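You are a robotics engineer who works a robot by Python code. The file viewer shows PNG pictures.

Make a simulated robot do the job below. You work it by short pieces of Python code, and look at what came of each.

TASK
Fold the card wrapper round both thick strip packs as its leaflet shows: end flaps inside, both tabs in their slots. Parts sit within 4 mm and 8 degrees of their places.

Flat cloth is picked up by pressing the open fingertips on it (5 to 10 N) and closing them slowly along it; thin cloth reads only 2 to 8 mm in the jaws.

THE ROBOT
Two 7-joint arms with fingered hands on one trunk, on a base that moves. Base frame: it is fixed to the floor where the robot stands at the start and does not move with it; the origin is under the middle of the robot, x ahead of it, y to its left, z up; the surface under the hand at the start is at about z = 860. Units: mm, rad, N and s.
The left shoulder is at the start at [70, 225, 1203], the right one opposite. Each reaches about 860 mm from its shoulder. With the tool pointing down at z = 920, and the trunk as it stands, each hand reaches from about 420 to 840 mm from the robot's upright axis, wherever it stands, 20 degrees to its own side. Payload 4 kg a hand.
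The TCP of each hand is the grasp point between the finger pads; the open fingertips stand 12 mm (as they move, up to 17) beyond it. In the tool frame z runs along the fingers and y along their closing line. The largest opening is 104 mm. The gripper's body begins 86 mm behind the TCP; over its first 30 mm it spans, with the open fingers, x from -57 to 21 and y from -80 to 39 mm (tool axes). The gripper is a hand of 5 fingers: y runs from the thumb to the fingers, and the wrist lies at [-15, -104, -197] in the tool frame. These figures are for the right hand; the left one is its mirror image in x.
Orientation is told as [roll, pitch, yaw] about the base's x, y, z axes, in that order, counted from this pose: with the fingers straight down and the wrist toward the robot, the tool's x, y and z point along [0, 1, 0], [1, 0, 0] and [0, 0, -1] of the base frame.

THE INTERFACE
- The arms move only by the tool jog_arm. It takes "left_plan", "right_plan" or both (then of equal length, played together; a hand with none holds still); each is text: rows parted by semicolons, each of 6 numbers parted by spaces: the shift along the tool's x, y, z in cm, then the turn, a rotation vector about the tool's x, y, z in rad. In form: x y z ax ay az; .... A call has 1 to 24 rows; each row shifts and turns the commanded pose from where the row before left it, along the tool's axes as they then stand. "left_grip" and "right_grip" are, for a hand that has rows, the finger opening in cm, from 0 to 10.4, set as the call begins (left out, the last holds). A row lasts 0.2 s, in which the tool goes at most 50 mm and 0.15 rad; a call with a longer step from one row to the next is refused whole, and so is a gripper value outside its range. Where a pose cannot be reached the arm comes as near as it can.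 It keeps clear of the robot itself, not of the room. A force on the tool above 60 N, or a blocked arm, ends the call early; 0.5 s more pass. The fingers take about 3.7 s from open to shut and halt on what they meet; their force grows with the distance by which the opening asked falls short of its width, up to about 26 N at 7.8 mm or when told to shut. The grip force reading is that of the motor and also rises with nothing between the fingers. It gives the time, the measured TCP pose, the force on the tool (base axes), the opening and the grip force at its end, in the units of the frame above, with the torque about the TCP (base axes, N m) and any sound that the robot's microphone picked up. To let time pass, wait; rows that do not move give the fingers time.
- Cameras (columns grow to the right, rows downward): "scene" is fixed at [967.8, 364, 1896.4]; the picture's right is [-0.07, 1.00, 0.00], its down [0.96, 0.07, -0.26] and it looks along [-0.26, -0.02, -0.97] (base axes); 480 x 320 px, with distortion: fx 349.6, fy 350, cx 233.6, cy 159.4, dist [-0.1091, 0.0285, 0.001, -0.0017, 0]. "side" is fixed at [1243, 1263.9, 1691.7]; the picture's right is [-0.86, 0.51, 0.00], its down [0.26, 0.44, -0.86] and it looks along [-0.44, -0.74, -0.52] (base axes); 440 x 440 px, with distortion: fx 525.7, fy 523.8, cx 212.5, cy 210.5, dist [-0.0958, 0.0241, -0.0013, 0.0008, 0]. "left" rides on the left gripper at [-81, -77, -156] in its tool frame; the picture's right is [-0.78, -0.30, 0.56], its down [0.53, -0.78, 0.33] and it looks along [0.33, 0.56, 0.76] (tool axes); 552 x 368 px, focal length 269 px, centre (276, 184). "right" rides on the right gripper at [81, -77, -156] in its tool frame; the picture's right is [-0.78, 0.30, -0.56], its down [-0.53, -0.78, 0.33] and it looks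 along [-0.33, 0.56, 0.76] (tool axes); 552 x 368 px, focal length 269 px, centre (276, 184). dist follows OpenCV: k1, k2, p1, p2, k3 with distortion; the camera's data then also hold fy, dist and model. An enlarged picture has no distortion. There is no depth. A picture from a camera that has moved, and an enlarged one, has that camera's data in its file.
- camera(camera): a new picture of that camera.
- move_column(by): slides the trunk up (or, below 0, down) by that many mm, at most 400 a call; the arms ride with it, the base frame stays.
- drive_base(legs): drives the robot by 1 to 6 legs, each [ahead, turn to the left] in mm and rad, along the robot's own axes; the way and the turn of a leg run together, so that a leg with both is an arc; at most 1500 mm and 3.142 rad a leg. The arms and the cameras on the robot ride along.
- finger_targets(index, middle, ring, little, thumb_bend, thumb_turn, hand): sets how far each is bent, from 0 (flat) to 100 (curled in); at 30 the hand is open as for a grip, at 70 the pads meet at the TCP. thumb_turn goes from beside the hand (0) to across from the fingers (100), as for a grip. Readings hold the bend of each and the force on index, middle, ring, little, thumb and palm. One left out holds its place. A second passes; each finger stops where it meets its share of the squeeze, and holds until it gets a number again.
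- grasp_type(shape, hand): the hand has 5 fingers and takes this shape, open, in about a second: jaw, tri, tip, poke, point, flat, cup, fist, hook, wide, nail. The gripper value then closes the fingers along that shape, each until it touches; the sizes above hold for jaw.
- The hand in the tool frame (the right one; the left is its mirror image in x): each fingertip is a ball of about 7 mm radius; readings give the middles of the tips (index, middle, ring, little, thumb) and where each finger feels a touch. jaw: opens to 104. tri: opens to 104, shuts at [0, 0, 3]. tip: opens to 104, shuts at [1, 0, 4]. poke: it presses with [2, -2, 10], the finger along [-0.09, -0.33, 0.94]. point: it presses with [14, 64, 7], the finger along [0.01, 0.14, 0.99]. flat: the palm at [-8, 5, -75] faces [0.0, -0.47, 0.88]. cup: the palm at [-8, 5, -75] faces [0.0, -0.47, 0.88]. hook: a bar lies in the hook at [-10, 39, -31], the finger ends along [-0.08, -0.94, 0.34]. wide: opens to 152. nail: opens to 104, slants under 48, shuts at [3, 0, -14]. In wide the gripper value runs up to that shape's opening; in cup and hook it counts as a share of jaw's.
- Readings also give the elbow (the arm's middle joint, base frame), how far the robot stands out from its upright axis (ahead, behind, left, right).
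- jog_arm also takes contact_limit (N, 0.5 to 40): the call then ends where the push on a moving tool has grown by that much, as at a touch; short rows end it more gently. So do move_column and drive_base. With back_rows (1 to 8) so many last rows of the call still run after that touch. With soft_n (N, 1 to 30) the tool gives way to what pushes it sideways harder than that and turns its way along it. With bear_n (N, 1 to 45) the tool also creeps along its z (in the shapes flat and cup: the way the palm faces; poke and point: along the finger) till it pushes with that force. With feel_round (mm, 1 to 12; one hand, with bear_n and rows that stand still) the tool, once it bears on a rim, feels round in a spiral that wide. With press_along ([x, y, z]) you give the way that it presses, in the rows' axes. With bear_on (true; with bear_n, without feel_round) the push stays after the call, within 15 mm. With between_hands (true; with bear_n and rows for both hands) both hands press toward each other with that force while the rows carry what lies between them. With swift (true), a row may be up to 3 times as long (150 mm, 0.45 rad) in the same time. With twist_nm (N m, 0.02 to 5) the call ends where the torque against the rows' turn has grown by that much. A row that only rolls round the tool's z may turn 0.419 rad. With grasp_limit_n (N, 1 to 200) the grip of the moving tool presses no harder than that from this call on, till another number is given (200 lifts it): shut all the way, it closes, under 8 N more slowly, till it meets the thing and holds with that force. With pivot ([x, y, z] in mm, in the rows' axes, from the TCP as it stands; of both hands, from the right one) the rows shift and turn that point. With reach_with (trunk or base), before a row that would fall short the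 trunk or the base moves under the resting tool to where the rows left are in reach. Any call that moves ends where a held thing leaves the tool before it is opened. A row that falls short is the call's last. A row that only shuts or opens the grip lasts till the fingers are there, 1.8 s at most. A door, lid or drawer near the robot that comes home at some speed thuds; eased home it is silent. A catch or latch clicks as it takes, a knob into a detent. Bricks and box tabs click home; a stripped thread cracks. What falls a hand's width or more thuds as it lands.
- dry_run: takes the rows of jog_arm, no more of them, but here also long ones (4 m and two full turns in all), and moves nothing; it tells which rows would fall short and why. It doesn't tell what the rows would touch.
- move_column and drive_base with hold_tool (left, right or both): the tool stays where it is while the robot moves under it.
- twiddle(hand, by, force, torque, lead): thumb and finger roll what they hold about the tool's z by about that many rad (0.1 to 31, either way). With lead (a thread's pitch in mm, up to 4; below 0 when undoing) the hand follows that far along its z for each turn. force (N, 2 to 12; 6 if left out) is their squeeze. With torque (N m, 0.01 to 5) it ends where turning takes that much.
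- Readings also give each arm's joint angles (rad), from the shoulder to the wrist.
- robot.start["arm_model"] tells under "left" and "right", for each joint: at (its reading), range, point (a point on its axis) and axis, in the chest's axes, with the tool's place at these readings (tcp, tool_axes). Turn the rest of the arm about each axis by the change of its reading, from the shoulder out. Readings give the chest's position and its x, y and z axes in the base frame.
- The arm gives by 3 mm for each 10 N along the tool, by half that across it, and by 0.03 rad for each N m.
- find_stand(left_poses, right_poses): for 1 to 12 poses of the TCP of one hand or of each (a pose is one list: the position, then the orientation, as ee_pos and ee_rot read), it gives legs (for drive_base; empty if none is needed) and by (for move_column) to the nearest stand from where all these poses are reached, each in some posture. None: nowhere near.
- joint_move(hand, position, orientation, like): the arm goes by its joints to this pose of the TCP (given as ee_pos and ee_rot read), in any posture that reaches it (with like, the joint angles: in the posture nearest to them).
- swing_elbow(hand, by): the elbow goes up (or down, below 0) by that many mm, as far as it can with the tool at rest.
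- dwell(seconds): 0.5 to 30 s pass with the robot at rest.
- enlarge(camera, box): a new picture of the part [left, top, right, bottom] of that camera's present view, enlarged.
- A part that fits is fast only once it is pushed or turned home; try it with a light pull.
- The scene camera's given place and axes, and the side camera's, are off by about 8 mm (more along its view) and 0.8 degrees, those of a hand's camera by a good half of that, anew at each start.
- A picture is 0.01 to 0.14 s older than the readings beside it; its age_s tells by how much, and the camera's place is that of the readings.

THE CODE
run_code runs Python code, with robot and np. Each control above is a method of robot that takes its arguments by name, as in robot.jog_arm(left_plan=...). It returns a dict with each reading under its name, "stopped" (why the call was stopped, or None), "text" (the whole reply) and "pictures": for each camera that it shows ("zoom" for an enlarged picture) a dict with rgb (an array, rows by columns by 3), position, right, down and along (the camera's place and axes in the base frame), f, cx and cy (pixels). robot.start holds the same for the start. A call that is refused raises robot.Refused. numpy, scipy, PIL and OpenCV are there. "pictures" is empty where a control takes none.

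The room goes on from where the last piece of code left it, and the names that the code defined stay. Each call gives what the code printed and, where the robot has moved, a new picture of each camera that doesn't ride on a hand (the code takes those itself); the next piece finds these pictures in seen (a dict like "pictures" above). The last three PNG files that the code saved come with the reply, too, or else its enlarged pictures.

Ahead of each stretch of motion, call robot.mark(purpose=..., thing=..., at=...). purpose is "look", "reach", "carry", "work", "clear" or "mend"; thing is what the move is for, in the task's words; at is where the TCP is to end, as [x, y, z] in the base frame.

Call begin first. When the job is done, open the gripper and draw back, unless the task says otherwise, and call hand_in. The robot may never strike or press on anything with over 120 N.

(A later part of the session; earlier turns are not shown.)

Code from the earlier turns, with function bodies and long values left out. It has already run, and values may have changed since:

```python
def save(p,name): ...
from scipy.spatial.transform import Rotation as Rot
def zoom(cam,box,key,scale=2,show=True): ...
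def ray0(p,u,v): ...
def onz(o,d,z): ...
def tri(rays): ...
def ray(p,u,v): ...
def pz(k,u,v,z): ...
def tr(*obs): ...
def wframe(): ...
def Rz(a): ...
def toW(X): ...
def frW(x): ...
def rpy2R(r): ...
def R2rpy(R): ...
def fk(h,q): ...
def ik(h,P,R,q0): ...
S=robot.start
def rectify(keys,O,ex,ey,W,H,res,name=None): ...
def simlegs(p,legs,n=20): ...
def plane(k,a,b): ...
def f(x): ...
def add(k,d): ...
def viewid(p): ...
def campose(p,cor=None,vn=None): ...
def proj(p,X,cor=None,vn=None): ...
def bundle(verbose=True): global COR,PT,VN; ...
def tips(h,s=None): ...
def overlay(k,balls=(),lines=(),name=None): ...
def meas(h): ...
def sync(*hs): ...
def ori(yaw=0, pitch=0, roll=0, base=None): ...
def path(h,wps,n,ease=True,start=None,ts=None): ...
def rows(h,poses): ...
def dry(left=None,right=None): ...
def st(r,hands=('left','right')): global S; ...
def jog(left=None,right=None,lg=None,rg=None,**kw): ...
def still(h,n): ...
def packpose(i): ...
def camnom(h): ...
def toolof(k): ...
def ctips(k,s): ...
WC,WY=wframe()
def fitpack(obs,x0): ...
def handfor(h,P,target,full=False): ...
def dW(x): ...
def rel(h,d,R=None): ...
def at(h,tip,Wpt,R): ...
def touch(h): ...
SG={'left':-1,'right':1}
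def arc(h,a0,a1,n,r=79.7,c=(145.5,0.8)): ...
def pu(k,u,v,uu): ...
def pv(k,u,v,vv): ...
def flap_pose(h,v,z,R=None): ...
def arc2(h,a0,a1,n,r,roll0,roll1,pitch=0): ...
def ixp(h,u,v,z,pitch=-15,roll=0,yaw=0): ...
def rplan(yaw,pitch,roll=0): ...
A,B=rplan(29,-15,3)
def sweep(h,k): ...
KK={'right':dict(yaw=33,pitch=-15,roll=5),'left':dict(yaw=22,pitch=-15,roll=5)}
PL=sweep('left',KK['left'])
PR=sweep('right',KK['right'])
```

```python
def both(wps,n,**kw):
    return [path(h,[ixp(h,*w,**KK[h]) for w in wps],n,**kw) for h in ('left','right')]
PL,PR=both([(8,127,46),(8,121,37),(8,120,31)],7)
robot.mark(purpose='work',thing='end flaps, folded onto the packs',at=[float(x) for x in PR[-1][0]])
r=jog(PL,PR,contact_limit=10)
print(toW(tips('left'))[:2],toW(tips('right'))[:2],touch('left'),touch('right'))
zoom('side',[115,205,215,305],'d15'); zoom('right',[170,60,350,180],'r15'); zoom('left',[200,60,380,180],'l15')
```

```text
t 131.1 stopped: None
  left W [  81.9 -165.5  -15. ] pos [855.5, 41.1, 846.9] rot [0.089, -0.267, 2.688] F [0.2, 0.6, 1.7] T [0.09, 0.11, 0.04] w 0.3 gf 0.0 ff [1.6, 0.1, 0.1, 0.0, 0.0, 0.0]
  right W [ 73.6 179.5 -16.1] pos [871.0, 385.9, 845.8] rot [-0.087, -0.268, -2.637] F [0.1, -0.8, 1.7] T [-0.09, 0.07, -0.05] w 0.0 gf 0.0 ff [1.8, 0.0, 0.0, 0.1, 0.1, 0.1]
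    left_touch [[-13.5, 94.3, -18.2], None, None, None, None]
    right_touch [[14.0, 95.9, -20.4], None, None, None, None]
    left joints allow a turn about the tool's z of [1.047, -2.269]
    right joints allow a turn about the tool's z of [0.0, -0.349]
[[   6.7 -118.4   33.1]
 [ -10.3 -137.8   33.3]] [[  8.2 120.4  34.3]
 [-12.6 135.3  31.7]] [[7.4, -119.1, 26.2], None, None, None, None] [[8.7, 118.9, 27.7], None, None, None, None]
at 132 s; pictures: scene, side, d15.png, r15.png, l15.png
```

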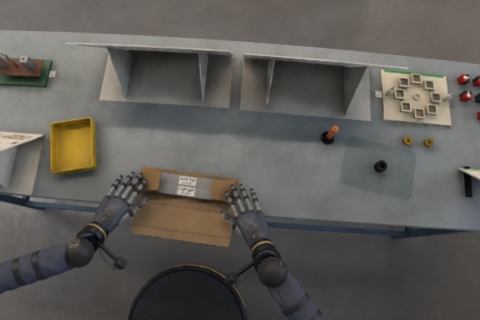

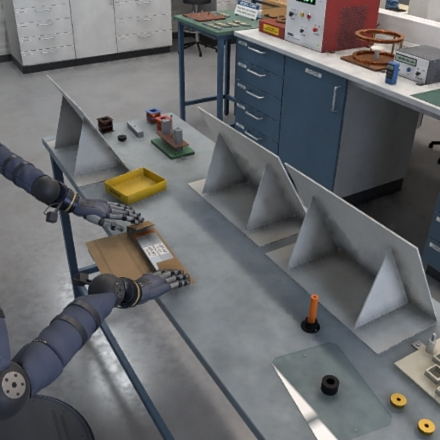

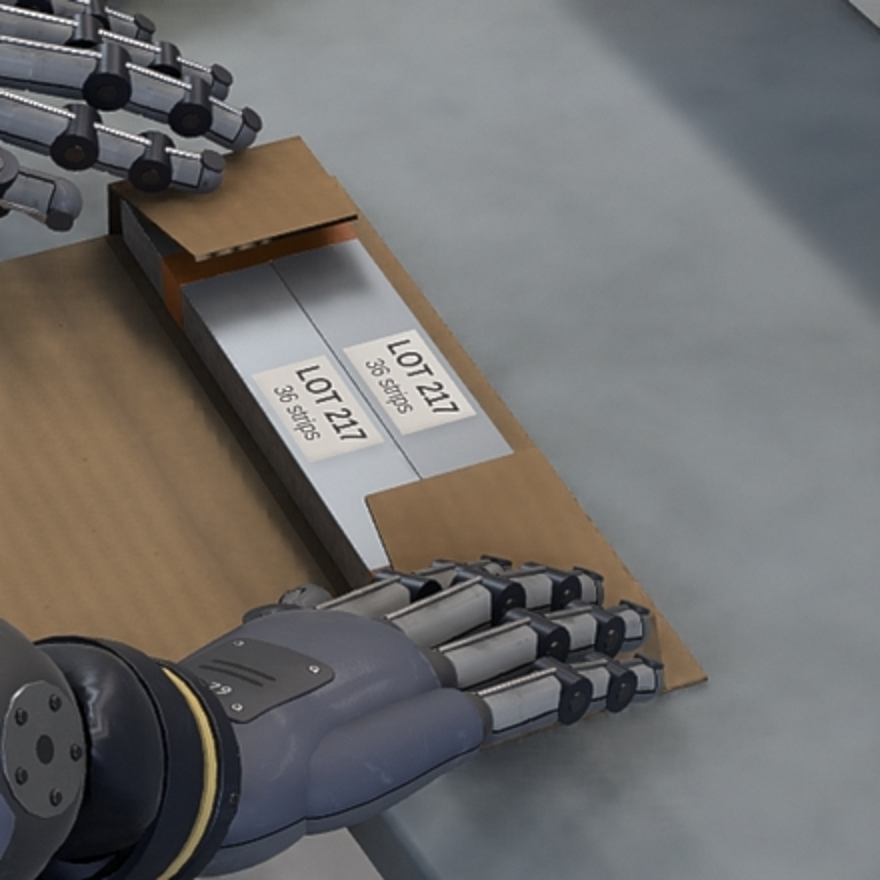

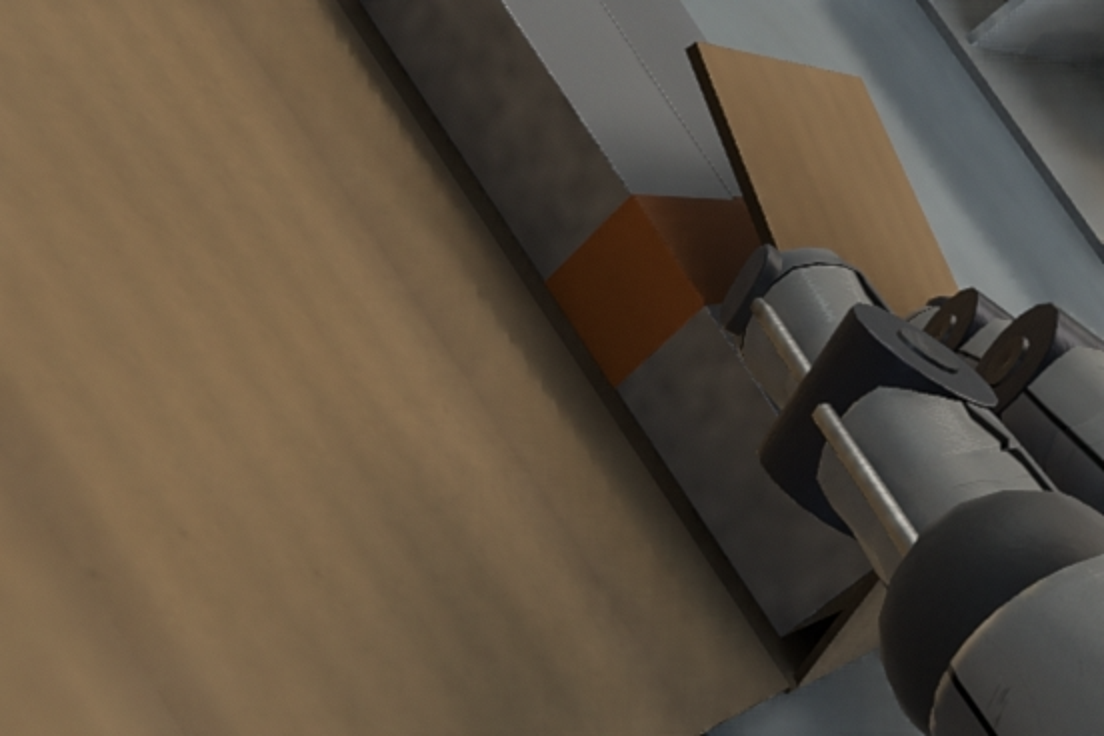

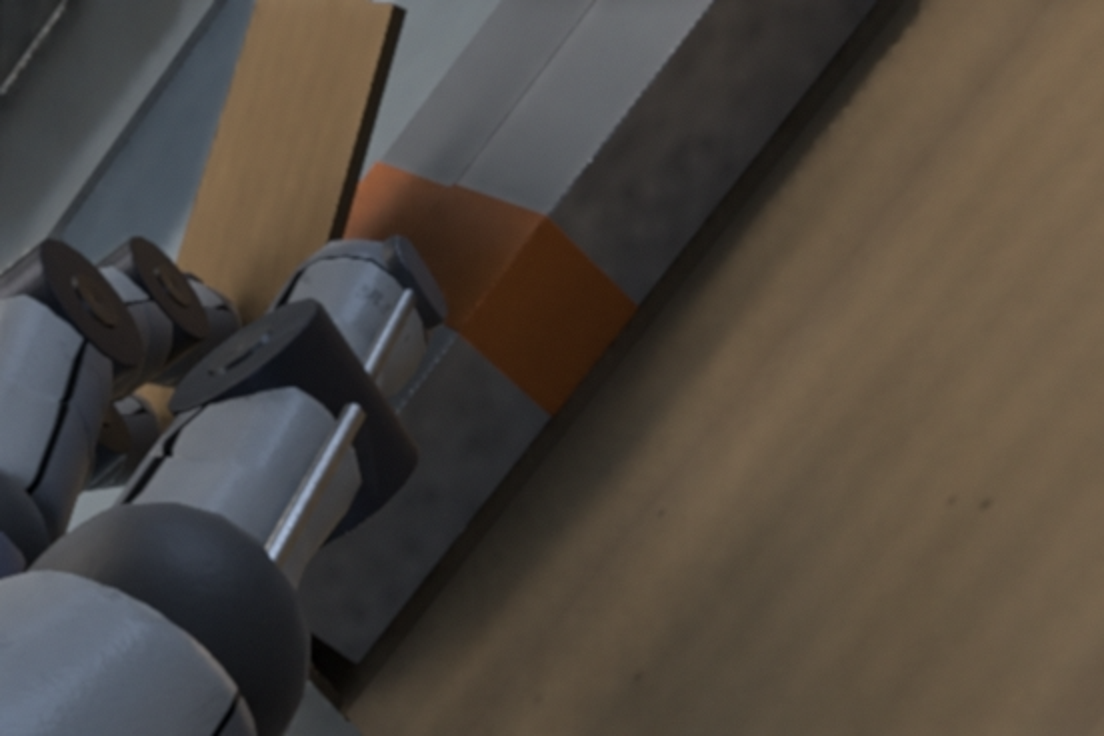

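```python
print('L tip',pu('d15',196,256,26.7),pu('d15',357,214,-26.7),pu('l15',388,4,26.7),'hinge2 outer',pu('d15',109,185,33),pu('d15',298,135,-33),'hinge1 outer',pu('d15',109,234,33.3))
print('R tip',pu('d15',368,496,26.7),pu('d15',537,447,-26.7),pu('r15',698,42,26.7),pu('r15',686,48,26.7),toW(tr(('d15',368,496),('r15',698,42))[0]))
print('R wall inner',pu('r15',795,671,33.3),pu('r15',878,572,33.3),'outer',pu('r15',800,681,33.3),pu('r15',884,582,33.3),'pack',pu('r15',781,636,30),pu('r15',868,571,30))
zoom('scene',[110,145,270,252],'s15')
```

```text
L tip [ 26.7 -74.2  32.5] [-26.7 -73.3  33.1] [ 26.7 -78.4  46.9] hinge2 outer [  33.  -141.8   21.3] [ -33.  -144.2   20.5] hinge1 outer [  33.3 -146.2   -0.3]
R tip [26.7 72.  37.6] [-26.7  70.4  36.5] [26.7 71.6 36.6] [26.7 71.  34.9] [26.4 71.3 36.7]
R wall inner [ 33.3 144.4   2.1] [ 33.3 140.2  19.7] outer [ 33.3 145.8   1.9] [ 33.3 141.7  19.6] pack [ 30.  139.2   1.5] [ 30.  139.1  17.2]
at 132 s; pictures: s15.png
```

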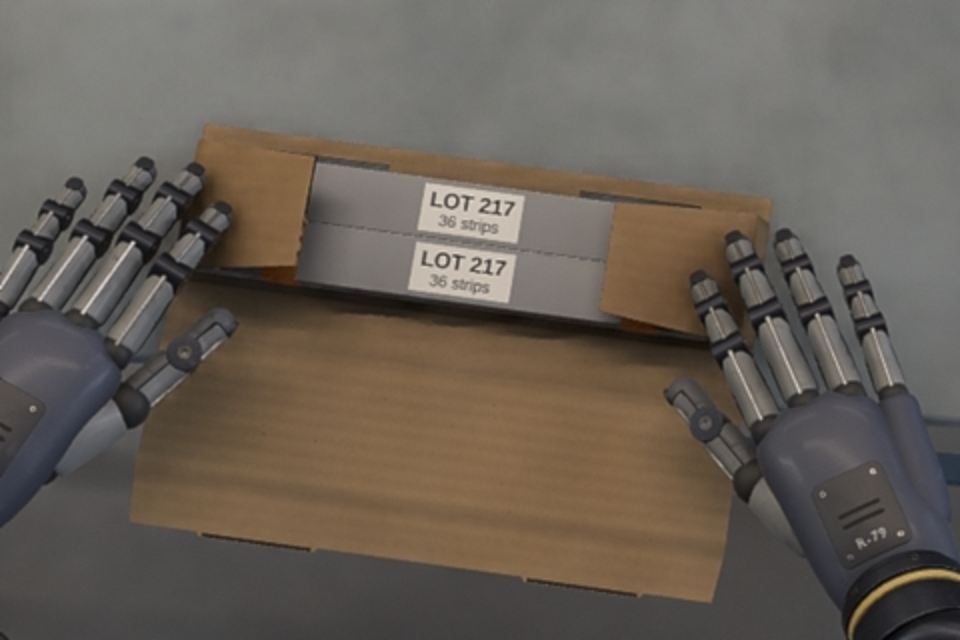

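```python
PL,PR=both([(8,120.5,24.5),(8,127,23.5),(8,133,23)],8)
r=jog(PL,PR,contact_limit=14)
print(toW(tips('left'))[:2],toW(tips('right'))[:2],touch('left'),touch('right'))
zoom('side',[115,205,215,305],'d15'); zoom('right',[170,60,350,180],'r15'); zoom('scene',[110,145,270,252],'s15')
```

```text
t 133.8 stopped: None
  left W [  82.1 -178.4  -20.2] pos [854.8, 28.2, 841.7] rot [0.089, -0.278, 2.684] F [0.4, -0.4, 5.4] T [0.27, 0.43, 0.02] w 0.3 gf 0.1 ff [4.3, 0.9, 0.0, 0.0, 0.1, 0.1]
  right W [ 73.3 192.3 -22.6] pos [871.6, 398.7, 839.3] rot [-0.091, -0.282, -2.63] F [1.3, 0.2, 5.6] T [-0.25, 0.47, -0.02] w 96.0 gf 0.1 ff [1.9, 3.4, 0.0, 0.1, 0.0, 0.0]
    left_touch [[-10.6, 92.6, -18.1], [11.3, 104.6, -12.8], None, None, None]
    right_touch [[10.8, 94.0, -19.1], [-10.6, 103.8, -14.6], None, None, None]
    left joints allow a turn about the tool's z of [1.047, -2.269]
    right joints allow a turn about the tool's z of [0.175, -0.349]
[[   6.6 -134.4   25.8]
 [ -10.7 -151.    28.2]] [[  8.9 134.6  26.7]
 [-12.2 147.3  26. ]] [[8.6, -135.2, 21.6], [-11.3, -151.1, 21.7], None, None, None] [[8.9, 135.1, 20.9], [-11.5, 147.8, 21.2], None, None, None]
at 134 s; pictures: scene, side, d15.png, r15.png, s15.png
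```

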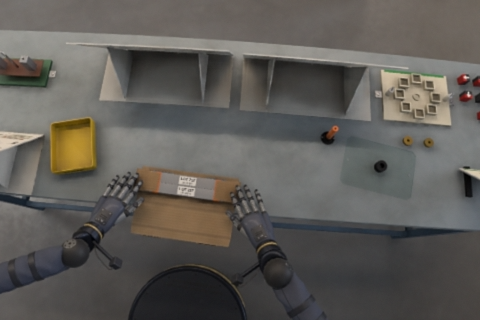

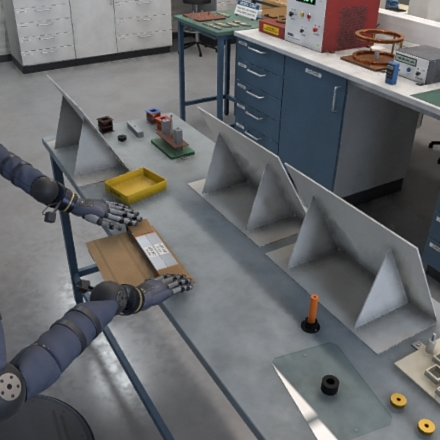

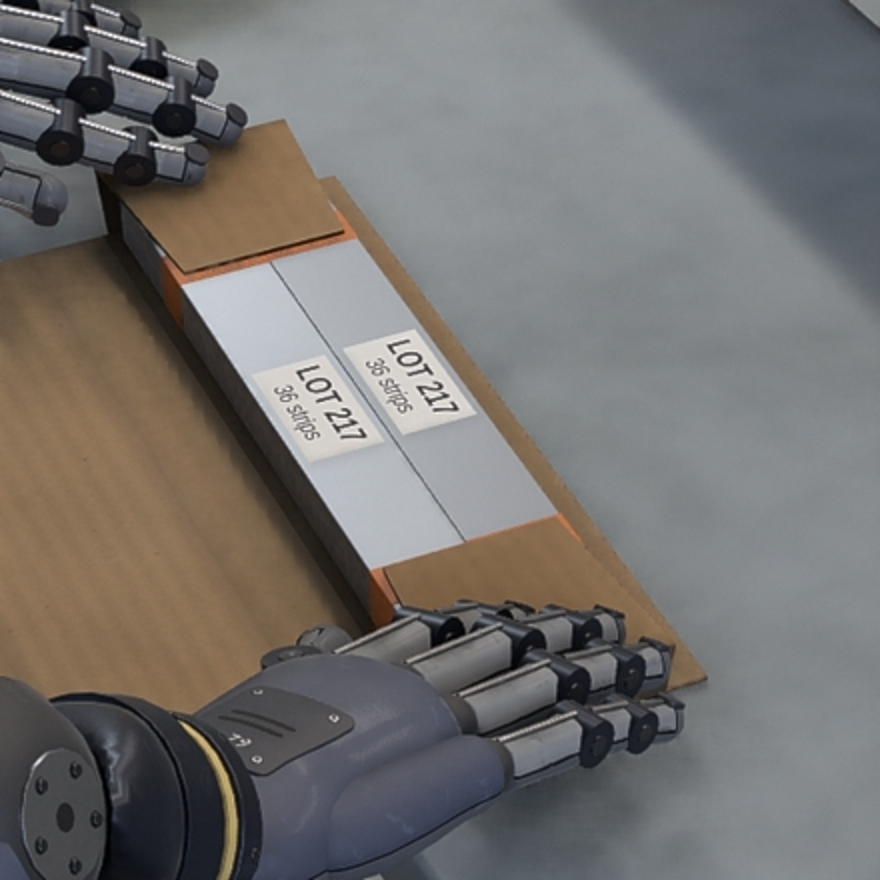

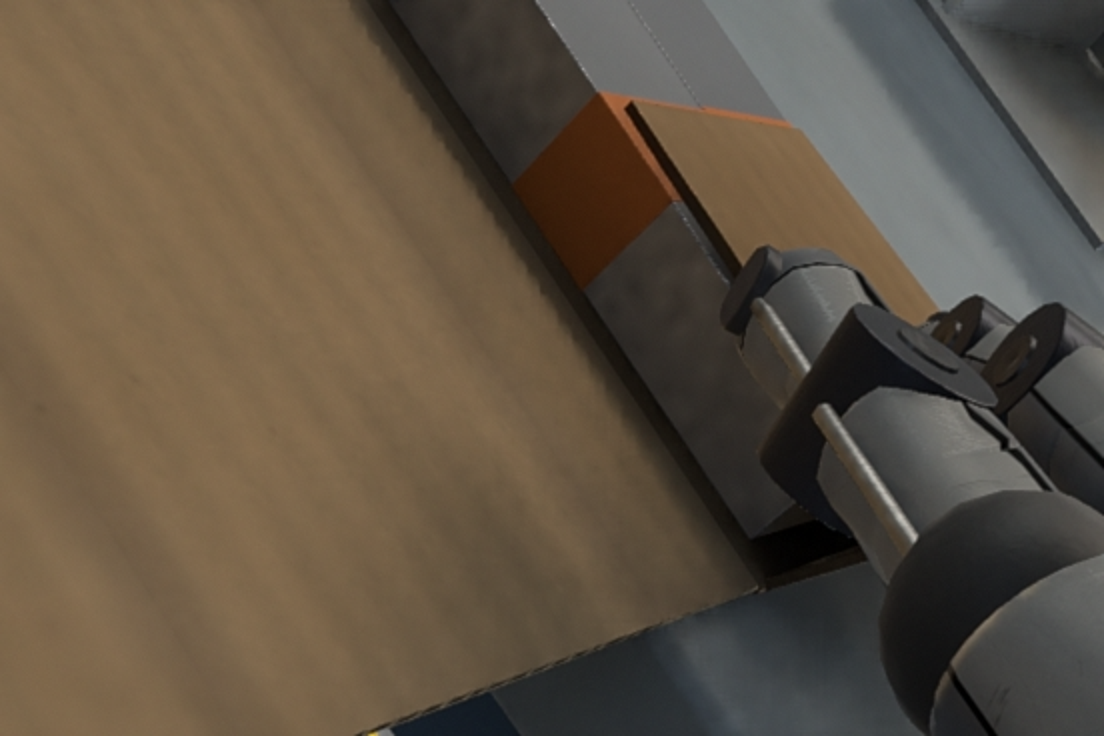

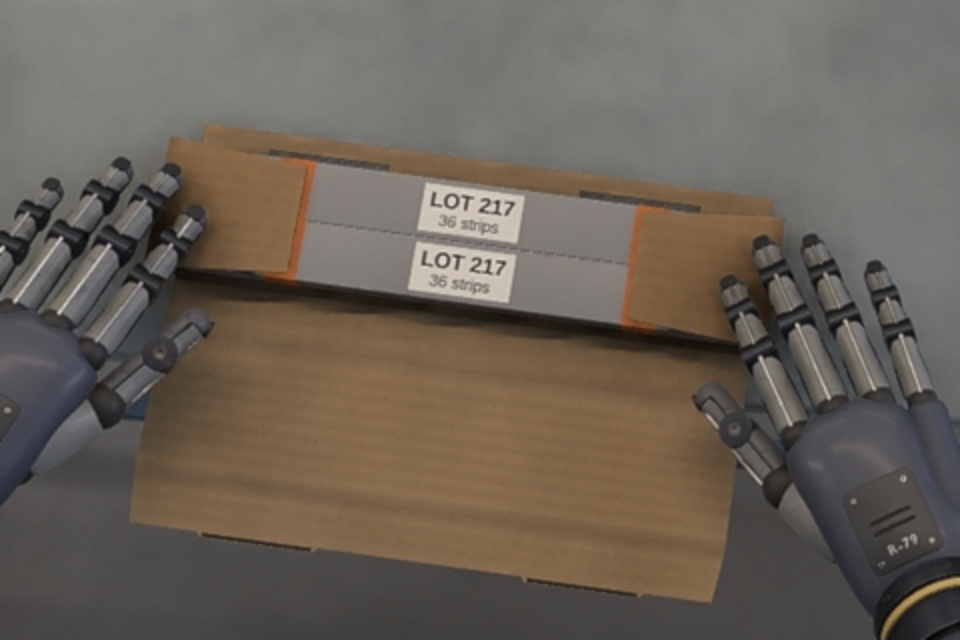

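```python
print(pu('d15',186,271,26.7),pu('d15',384,570,26.7),pu('r15',635,100,26.7),pu('d15',285,119,-33))
PL,PR=both([(8,130,30),(12,140,55),(22,175,75)],8)
robot.mark(purpose='clear',thing='end flaps',at=[float(x) for x in PR[-1][0]])
r=jog(PL,PR)
zoom('side',[115,205,215,305],'d16'); zoom('right',[100,60,340,220],'r16'); zoom('scene',[110,145,270,252],'s16'); print(S['right_joint angles'],S['left_joint angles'])
```

```text
[ 26.7 -86.1  19.6] [26.7 81.7 17.7] [26.7 82.6 20.3] [ -33.  -156.4   19.9]
t 136.1 stopped: None
  left W [  94.  -220.3   28.5] pos [863.8, -14.4, 890.4] rot [0.091, -0.261, 2.687] F [-0.4, -0.2, -1.3] T [0.0, -0.03, 0.0] w 0.3 gf 0.2 ff [0.1, 0.1, 0.0, 0.0, 0.0, 0.1]
  right W [ 87.5 233.2  27.8] pos [888.5, 438.5, 889.7] rot [-0.087, -0.262, -2.635] F [0.3, 0.3, -0.5] T [0.01, -0.01, -0.01] w 96.0 gf 0.1 ff [0.0, 0.1, 0.0, 0.0, 0.0, 0.0]
    left joints allow a turn about the tool's z of [0.524, -2.094]
    right joints allow a turn about the tool's z of [0.349, -0.175]
[-0.042, 1.07, -0.55, 2.155, -2.723, 0.565, -2.735] [0.246, 1.211, -1.018, 2.26, -0.11, -0.768, 1.161]
at 136 s; pictures: scene, side, d16.png, r16.png, s16.png
```

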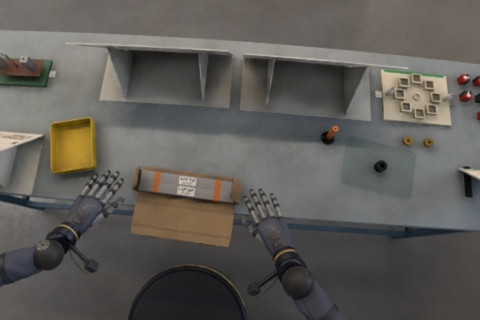

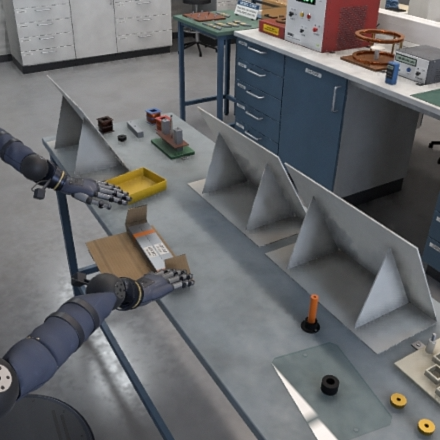

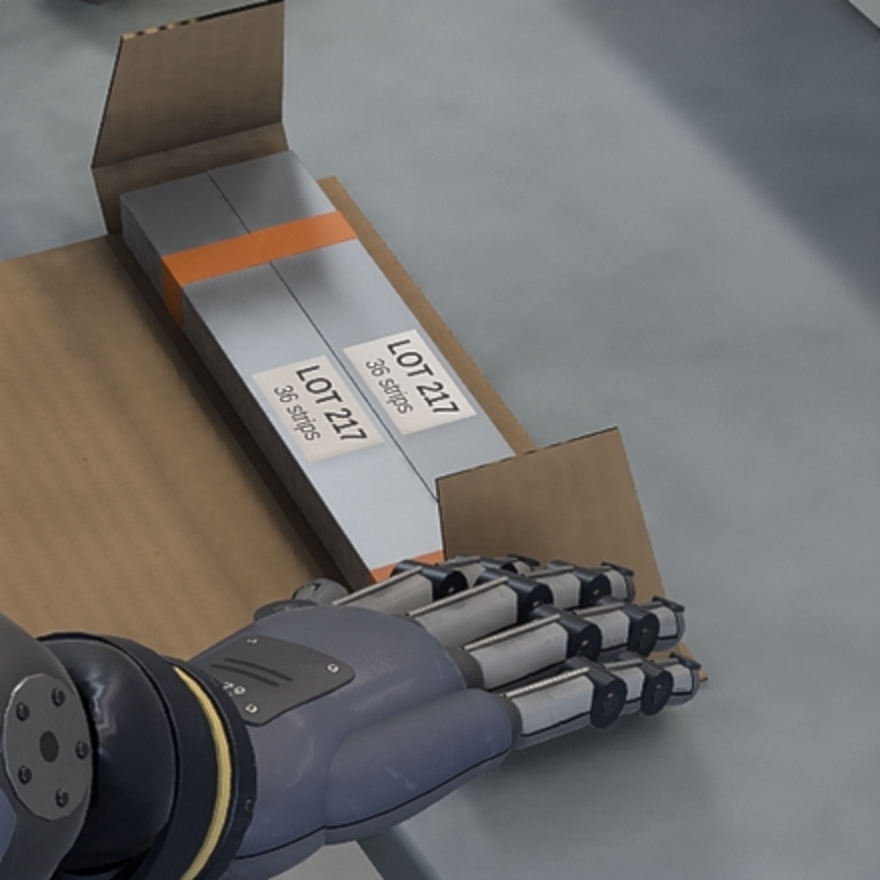

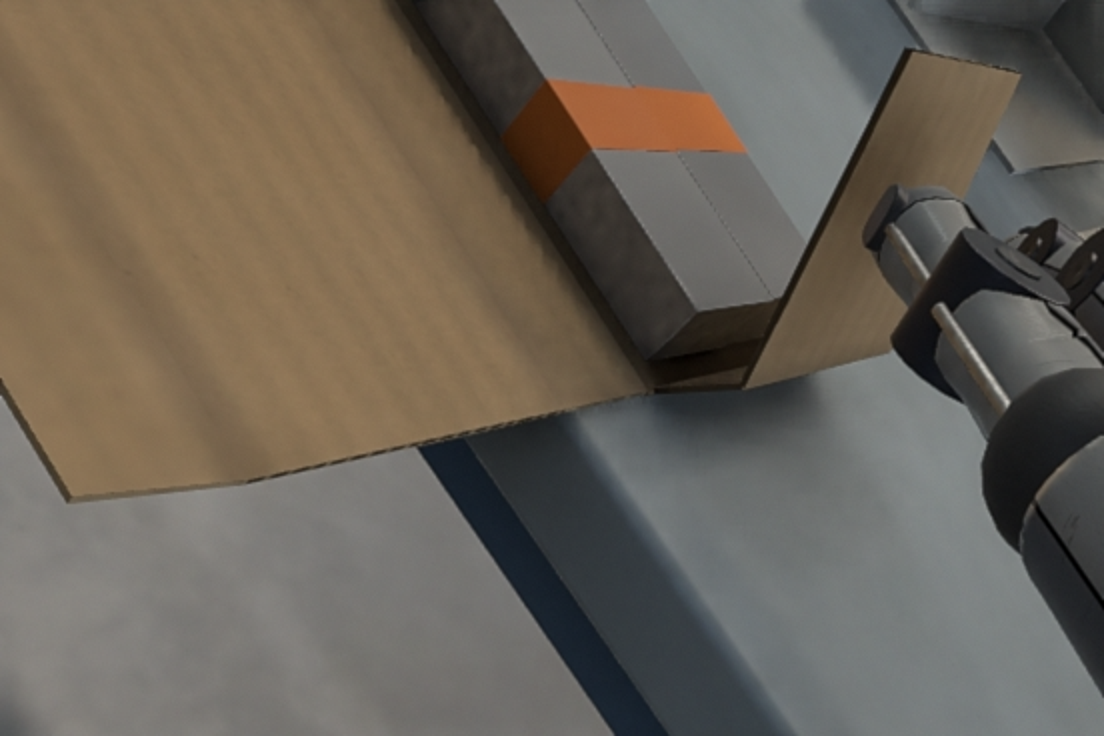

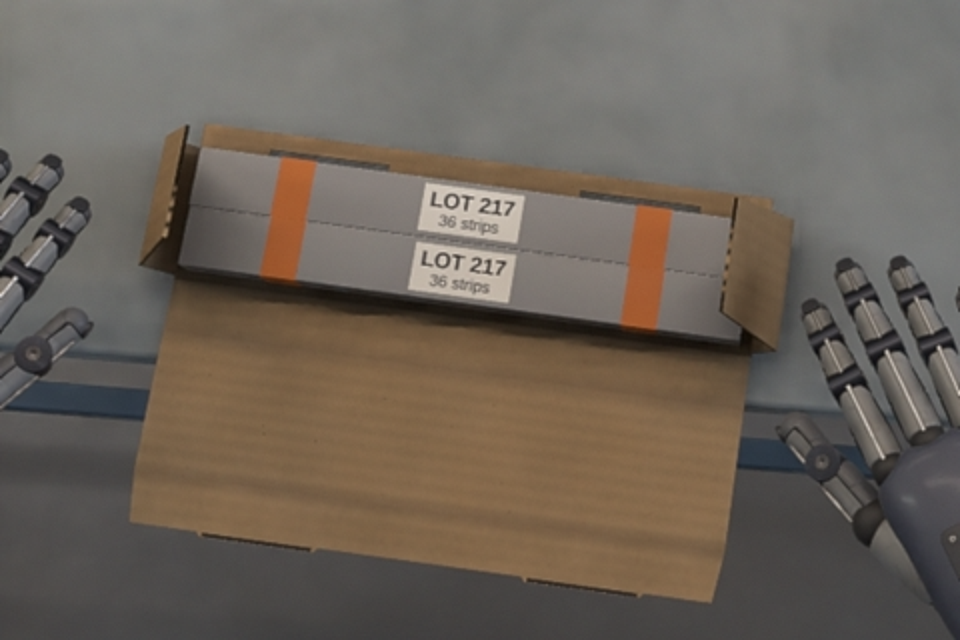

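```python
def ang(H1,H2,T):
    a=np.degrees(np.arctan2(H2[2]-H1[1],abs(H2[1])-H1[0])); b=np.degrees(np.arctan2(T[2]-H2[2],abs(T[1])-abs(H2[1]))); print(H2,T,'wall',round(a),'flap',round(b),'crease2',round(b-a))
ang((145.3,-.5),pu('d16',92,167,33),pu('d16',121,39,26.7)); ang((145.3,-.5),pu('r16',742,388,33),pu('r16',908,50,26.7))
print([toW(pz('r16',*uv,WC[2])) for uv in [(70,497),(243,482),(651,390)]])
zoom('side',[85,235,195,345],'d16b',show=False); zoom('scene',[125,180,245,260],'s16b',show=False)
im=rectify(['s16b'],frW([20,-160,0]),dW([0,1,0]),dW([1,0,0]),320,145,4,'lidrect.png')
prof=im[:,200:1100].astype(float).mean((1,2)); print(np.c_[20+(np.arange(580)+.5)/4,prof][::4].round(1).tolist())
```

```text
[  33.  -159.7   17.9] [  26.7 -134.4   78.9] wall 52 flap 112 crease2 61
[ 33.  156.6  17.7] [ 26.7 128.5  82.1] wall 58 flap 114 crease2 55
[array([156. , 141.4,   0. ]), array([132.6, 144.6,   0. ]), array([ 35.3, 144.6,   0. ])]
[[20.1, 123.9], [21.1, 122.0], [22.1, 127.1], [23.1, 126.5], [24.1, 127.5], [25.1, 117.4], [26.1, 109.7], [27.1, 113.4], [28.1, 69.2], [29.1, 37.0], [30.1, 38.8], [31.1, 21.4], [32.1, 20.7], [33.1, 21.6], [34.1, 21.8], [35.1, 25.2], [36.1, 34.7], [37.1, 38.1], [38.1, 40.0], [39.1, 43.4], [40.1, 54.1], [41.1, 69.6], [42.1, 77.8], [43.1, 80.9], [44.1, 83.5], [45.1, 85.3], [46.1, 86.6], [47.1, 87.4], [48.1, 87.8], [49.1, 88.8], [50.1, 90.6], [51.1, 92.1], [52.1, 93.2], [53.1, 94.0], [54.1, 94.0], [55.1, 94.0], [56.1, 93.4], [57.1, 92.9], [58.1, 92.6], [59.1, 92.1], [60.1, 91.0], [61.1, 89.8], [62.1, 91.8], [63.1, 93.9], [64.1, 94.9], [65.1, 95.9], [66.1, 97.6], [67.1, 99.9], [68.1, 101.4], [69.1, 102.7], [70.1, 103.4], [71.1, 103.0], [72.1, 101.8], [73.1, 100.5], [74.1, 100.2], [75.1, 101.1], [76.1, 102.6], [77.1, 103.9], [78.1, 103.9], [79.1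, 102.9], [80.1, 101.2], [81.1, 100.1], [82.1, 100.3], [83.1, 101.5], [84.1, 103.1], [85.1, 104.0], [86.1, 103.6], [87.1, 102.3], [88.1, 100.9], [89.1, 100.1], [90.1, 100.9], [91.1, 102.3], [92.1, 103.6], [93.1, 104.1], [94.1, 103.4], [95.1, 101.9], [96.1, 100.6], [97.1, 100.2], [98.1, 101.3], [99.1, 103.0], [100.1, 103.9], [101.1, 103.9], [102.1, 103.0], [103.1, 101.4], [104.1, 100.6], [105.1, 100.7], [106.1, 102.1], [107.1, 103.7], [108.1, 104.4], [109.1, 104.2], [110.1, 103.0], [111.1, 101.6], [112.1, 101.0], [113.1, 101.5], [114.1, 102.9], [115.1, 104.2], [116.1, 104.6], [117.1, 103.8], [118.1, 102.4], [119.1, 101.1], [120.1, 101.0], [121.1, 102.0], [122.1, 103.2], [123.1, 104.5], [124.1, 104.8], [125.1, 103.5], [126.1, 100.3], [127.1, 97.4], [128.1, 95.6], [129.1, 94.7], [130.1, 93.4], [131.1, 92.8], [132.1, 94.2], [133.1, 95.0], [134.1, 97.2], [135.1, 100.0], [136.1, 102.1], [137.1, 103.9], [138.1, 104.4], [139.1, 102.8], [140.1, 101.3], [141.1, 101.0], [142.1, 100.8], [143.1, 101.4], [144.1, 102.5], [145.1, 102.5], [146.1, 101.8], [147.1, 101.3], [148.1, 100.6], [149.1, 100.4], [150.1, 101.8], [151.1, 103.0], [152.1, 103.6], [153.1, 104.0], [154.1, 104.1], [155.1, 105.0], [156.1, 65.9], [157.1, 58.3], [158.1, 73.9], [159.1, 71.1], [160.1, 71.2], [161.1, 71.1], [162.1, 71.1], [163.1, 71.0], [164.1, 70.9]]
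at 136 s; pictures: lidrect.png
```

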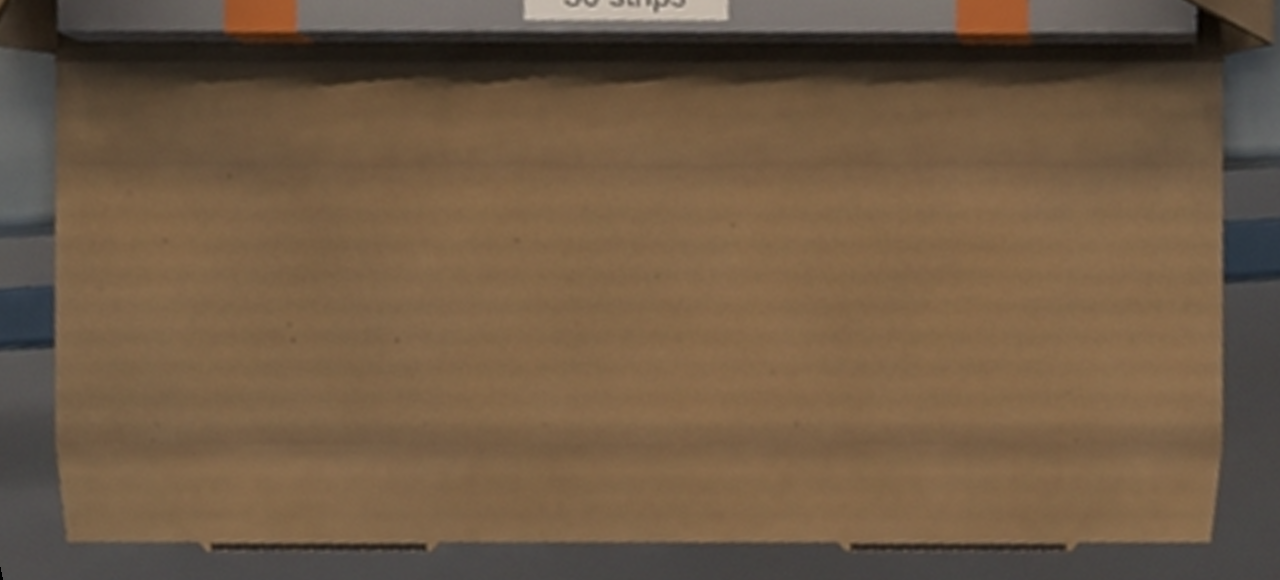

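```python
sync()
FT={'right':np.array([[11.3,96,-24.8],[-11.1,106.6,-21],[-33.2,98,-23.9],[-54.8,75.3,-35.9],[41.3,55.9,-47.6]])}
FT['left']=FT['right']*[-1,1,1]
def hp(h,tip,u,v,z,pitch=0,roll=0,yaw=0): return at(h,tip,[u,v,z],ori(pitch=pitch,roll=-SG[h]*roll,yaw=SG[h]*yaw))
def stripC(th,d=16,rho=9.8):
    t=np.radians(th); return 130.6+d*np.cos(t)+rho*np.sin(t),-1.5+d*np.sin(t)-rho*np.cos(t)
def rstrip(v,k):
    tip=FT['right'][2]; f=lambda u,z,vv=v: hp('right',tip,u,vv,z,**k)
    A=path('right',[f(90,75,190),f(176,25,v+20),f(176,-12),f(150,-16)],14)
    B=path('right',[f(*stripC(t)) for t in (0,45,90,130)],6,start=A[-1])
    return A,B
for v in [30,70,110]:
    for k in [dict(yaw=33,pitch=-15),dict(yaw=45,pitch=-15),dict(yaw=33,pitch=-28),dict(yaw=22,pitch=-28)]:
        A,B=rstrip(v,k); print(v,k,robot.dry_run(right_plan=rows('right',A+B))['text'].split('\n')[0][:230])
```

```text
30 {'yaw': 33, 'pitch': -15} right hand would fall short: row 7, 8, 9, 10, 11, 12 (row 7: joint 5, 7 at its end (1 is at the shoulder); short by 9.0 mm and 0.0 rad; another posture of the arm reaches the last pose; with reach_with the robot looks for a place 
30 {'yaw': 45, 'pitch': -15} right hand would fall short: row 9, 10, 11, 12 (row 9: joint 5, 7 at its end (1 is at the shoulder); short by 20.0 mm and 0.0 rad; another posture of the arm reaches the last pose; with reach_with the robot looks for a place from 
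30 {'yaw': 33, 'pitch': -28} right hand would fall short: row 7, 8, 9, 10, 11, 12 (row 7: joint 5, 7 at its end (1 is at the shoulder); short by 37.0 mm and 0.017 rad; another posture of the arm reaches the last pose; with reach_with the robot looks for a pla
30 {'yaw': 22, 'pitch': -28} right hand would fall short: row 5, 6, 7, 8, 9, 10, 11, 12 (row 5: joint 5, 7 at its end (1 is at the shoulder); short by 28.0 mm and 0.052 rad; another posture of the arm reaches the last pose; with reach_with the robot looks for
70 {'yaw': 33, 'pitch': -15} right hand would fall short: row 8, 9, 10, 11, 12 (row 8: joint 5, 7 at its end (1 is at the shoulder); short by 25.0 mm and 0.017 rad; another posture of the arm reaches the last pose; with reach_with the robot looks for a place 
70 {'yaw': 45, 'pitch': -15} right hand would fall short: row 10, 11 (row 10: joint 5, 7 at its end (1 is at the shoulder); short by 23.0 mm and 0.0 rad; another posture of the arm reaches the last pose; with reach_with the robot looks for a place from which 
70 {'yaw': 33, 'pitch': -28} right hand would fall short: row 7, 8, 9, 10, 11 (row 7: joint 5, 7 at its end (1 is at the shoulder); short by 23.0 mm and 0.017 rad; another posture of the arm reaches the last pose; with reach_with the robot looks for a place f
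70 {'yaw': 22, 'pitch': -28} right hand would fall short: row 5, 6, 7, 8, 9, 10, 11, 12 (row 5: joint 5, 7 at its end (1 is at the shoulder); short by 18.0 mm and 0.052 rad; another posture of the arm reaches the last pose; with reach_with the robot looks for
110 {'yaw': 33, 'pitch': -15} right hand would fall short: row 8, 9, 10, 11 (row 8: joint 5, 7 at its end (1 is at the shoulder); short by 9.0 mm and 0.0 rad; another posture of the arm reaches the last pose; with reach_with the robot looks for a place from wh
110 {'yaw': 45, 'pitch': -15} right hand would fall short: row 11 (row 11: joint 5, 7 at its end (1 is at the shoulder); short by 17.0 mm and 0.0 rad; another posture of the arm reaches the last pose; with reach_with the robot looks for a place from which the 
110 {'yaw': 33, 'pitch': -28} right hand would fall short: row 7, 8, 9, 10, 11 (row 7: joint 5, 7 at its end (1 is at the shoulder); short by 10.0 mm and 0.0 rad; another posture of the arm reaches the last pose; with reach_with the robot looks for a place fro
110 {'yaw': 22, 'pitch': -28} right hand would fall short: row 5, 6, 7, 8, 9, 10, 11 (row 5: joint 5, 7 at its end (1 is at the shoulder); short by 13.0 mm and 0.035 rad; another posture of the arm reaches the last pose; with reach_with the robot looks for a p
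at 136 s; pictures: scene, side
```

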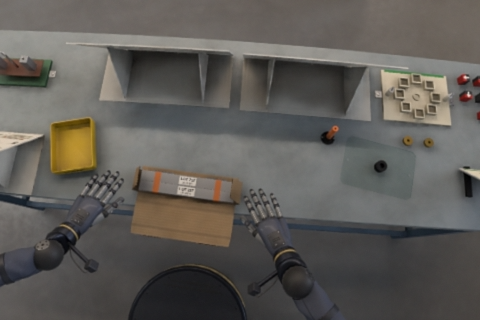

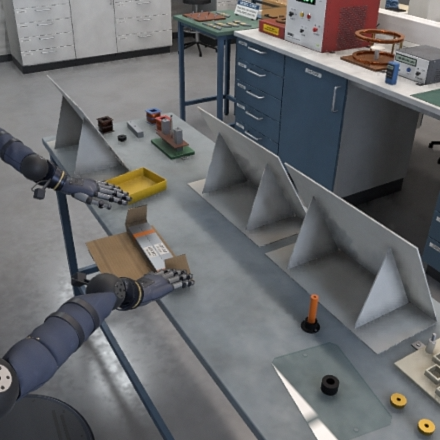

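```python
def tipI(w): return np.array([0,w/2+7.3,3.5])
def pinch(h,I,T,roll):
    I=np.array(I,float);T=np.array(T,float); y=dW(I-T); D=np.linalg.norm(y); y/=D
    x=np.cross(y,[0,0,-1.]); x/=np.linalg.norm(x); z=np.cross(x,y)
    R=np.array([x,y,z]).T@Rot.from_rotvec([0,np.radians(roll)*SG[h],0]).as_matrix()
    return (frW((I+T)/2)-R@[0,0,3.3],R),D-14.6
def chain(h,segs):
    out=[];s=None
    for wps,n in segs:
        out+=path(h,wps,n,start=s,ease=False); s=out[-1]
    return out
def dr(h,P): return robot.dry_run(**{h+'_plan':rows(h,P)})['text'].split('\n')[0][:200]
p,w=pinch('right',[-20,149,16],[55,135,55],30); print(w,toW(p[0]+p[1]@[-15,-104,-197]))
for k in [dict(yaw=25,pitch=0),dict(yaw=35,pitch=0),dict(yaw=45,pitch=0),dict(yaw=30,pitch=12),dict(yaw=30,pitch=10,roll=-20)]:
    H=hp('right',tipI(104),100,130,9,**k); H2=hp('right',tipI(104),100,150,50,**k)
    print(k,dr('right',chain('right',[([H2,H],6),([H2,pinch('right',[-25,190,30],[80,180,55],30)[0]],6),([pinch('right',[-20,149,16],[55,135,55],30)[0]],3),([pinch('right',[-20,149,16],[5,133,55],30)[0]],4),([hp('right',[0,0,0],-5,110,70),hp('right',[0,0,0],-5,100,18)],5)])))
def lstrip(v,k,fi=1):
    tip=FT['left'][fi]; f=lambda u,z,vv=v: hp('left',tip,u,vv,z,**k)
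    return chain('left',[([f(90,75,-190),f(176,25,v-20),f(176,-12),f(150,-16)],10),([f(*stripC(t)) for t in (0,45,90,130)],4),([f(150,5),f(140,-15),f(105,-14),f(90,35),f(50,62)],8)])
for v in [0,-40,-80]:
    for k in [dict(yaw=21,pitch=-15),dict(yaw=21,pitch=-25),dict(yaw=35,pitch=-20)]:
        print(v,k,dr('left',lstrip(v,k)))
```

```text
71.08547134724768 [ 55.  250.1 230.6]
{'yaw': 25, 'pitch': 0} every row is in reach
{'yaw': 35, 'pitch': 0} every row is in reach
{'yaw': 45, 'pitch': 0} every row is in reach
{'yaw': 30, 'pitch': 12} every row is in reach
{'yaw': 30, 'pitch': 10, 'roll': -20} every row is in reach
0 {'yaw': 21, 'pitch': -15} every row is in reach
0 {'yaw': 21, 'pitch': -25} every row is in reach
0 {'yaw': 35, 'pitch': -20} every row is in reach
-40 {'yaw': 21, 'pitch': -15} every row is in reach
-40 {'yaw': 21, 'pitch': -25} every row is in reach
-40 {'yaw': 35, 'pitch': -20} every row is in reach
-80 {'yaw': 21, 'pitch': -15} every row is in reach
-80 {'yaw': 21, 'pitch': -25} every row is in reach
-80 {'yaw': 35, 'pitch': -20} every row is in reach
at 136 s; pictures: scene, side
```

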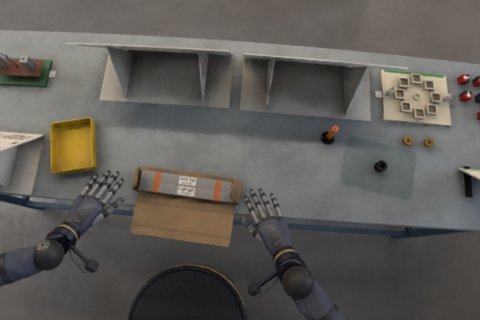

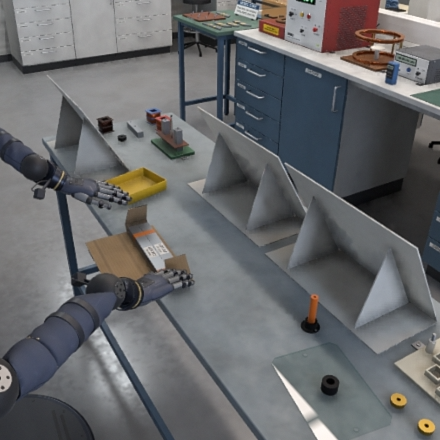

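```python
KH=dict(yaw=35,pitch=0); KP=dict(yaw=21,pitch=-22)
def lp(u,z,v=-25,**k): return hp('left',FT['left'][1],u,v,z,**dict(KP,**k))
robot.mark(purpose='reach',thing='tab strip of the wrapper',at=[float(x) for x in lp(148,-14)[0]])
r=robot.grasp_type(shape='tip',hand='right'); st(r,['right']); sync()
PR=path('right',[hp('right',tipI(104),90,165,40,**KH),hp('right',tipI(104),100,130,20,**KH),hp('right',tipI(104),100,128,9.5,**KH)],16)
PL=path('left',[lp(95,62,-150),lp(168,24,-55),lp(176,-4,-32),lp(165,-15),lp(147,-14)],16)
print(dr('right',PR),dr('left',PL))
r=jog(PL,PR)
print(toW(tips('left')),toW(tips('right'))[::4],S['right_joint angles'],S['left_joint angles'])
zoom('side',[60,190,200,330],'d17'); zoom('right',[0,60,360,300],'r17'); zoom('scene',[100,150,300,283],'s17')
```

```text
t 137.0 stopped: None
  right W [ 87.5 233.2  27.7] pos [888.5, 438.5, 889.6] rot [-0.089, -0.262, -2.635] F [0.2, -0.5, 0.4] T [0.0, 0.02, -0.01] w 99.1 gf 0.1 ff [0.0, 0.0, 0.0, 0.0, 0.0, 0.1]
every row is in reach every row is in reach
t 140.7 stopped: None
  left W [239.5 -46.2 -73. ] pos [1021.0, 149.3, 788.9] rot [-0.003, -0.382, 2.704] F [0.0, 0.1, -0.3] T [-0.02, 0.03, 0.02] w 0.3 gf 0.0 ff [0.0, 0.0, 0.0, 0.0, 0.0, 0.0]
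  right W [148.2 163.3  12.6] pos [944.3, 364.6, 874.5] rot [-0.003, 0.0, -2.599] F [0.3, -1.3, -0.2] T [-0.02, 0.02, 0.01] w 97.0 gf 0.1 ff [0.0, 0.1, 0.0, 0.0, 0.0, 0.1]
    left joints allow a turn about the tool's z of [2.094, -1.745]
    right joints allow a turn about the tool's z of [0.175, -0.175]
[[168.7  -6.9 -14.9]
 [150.4 -24.1 -15.7]
 [151.5 -47.5 -13.6]
 [166.3 -76.3 -11.2]
 [221.4   4.1  -8.3]] [[100.3 129.9  10.9]
 [197.3 197.5  10.6]] [0.129, 0.906, -0.752, 2.26, -2.665, 1.018, -2.737] [-0.176, 0.66, -1.189, 2.054, -0.967, -0.906, 1.388]
at 141 s; pictures: scene, side, d17.png, r17.png, s17.png
```

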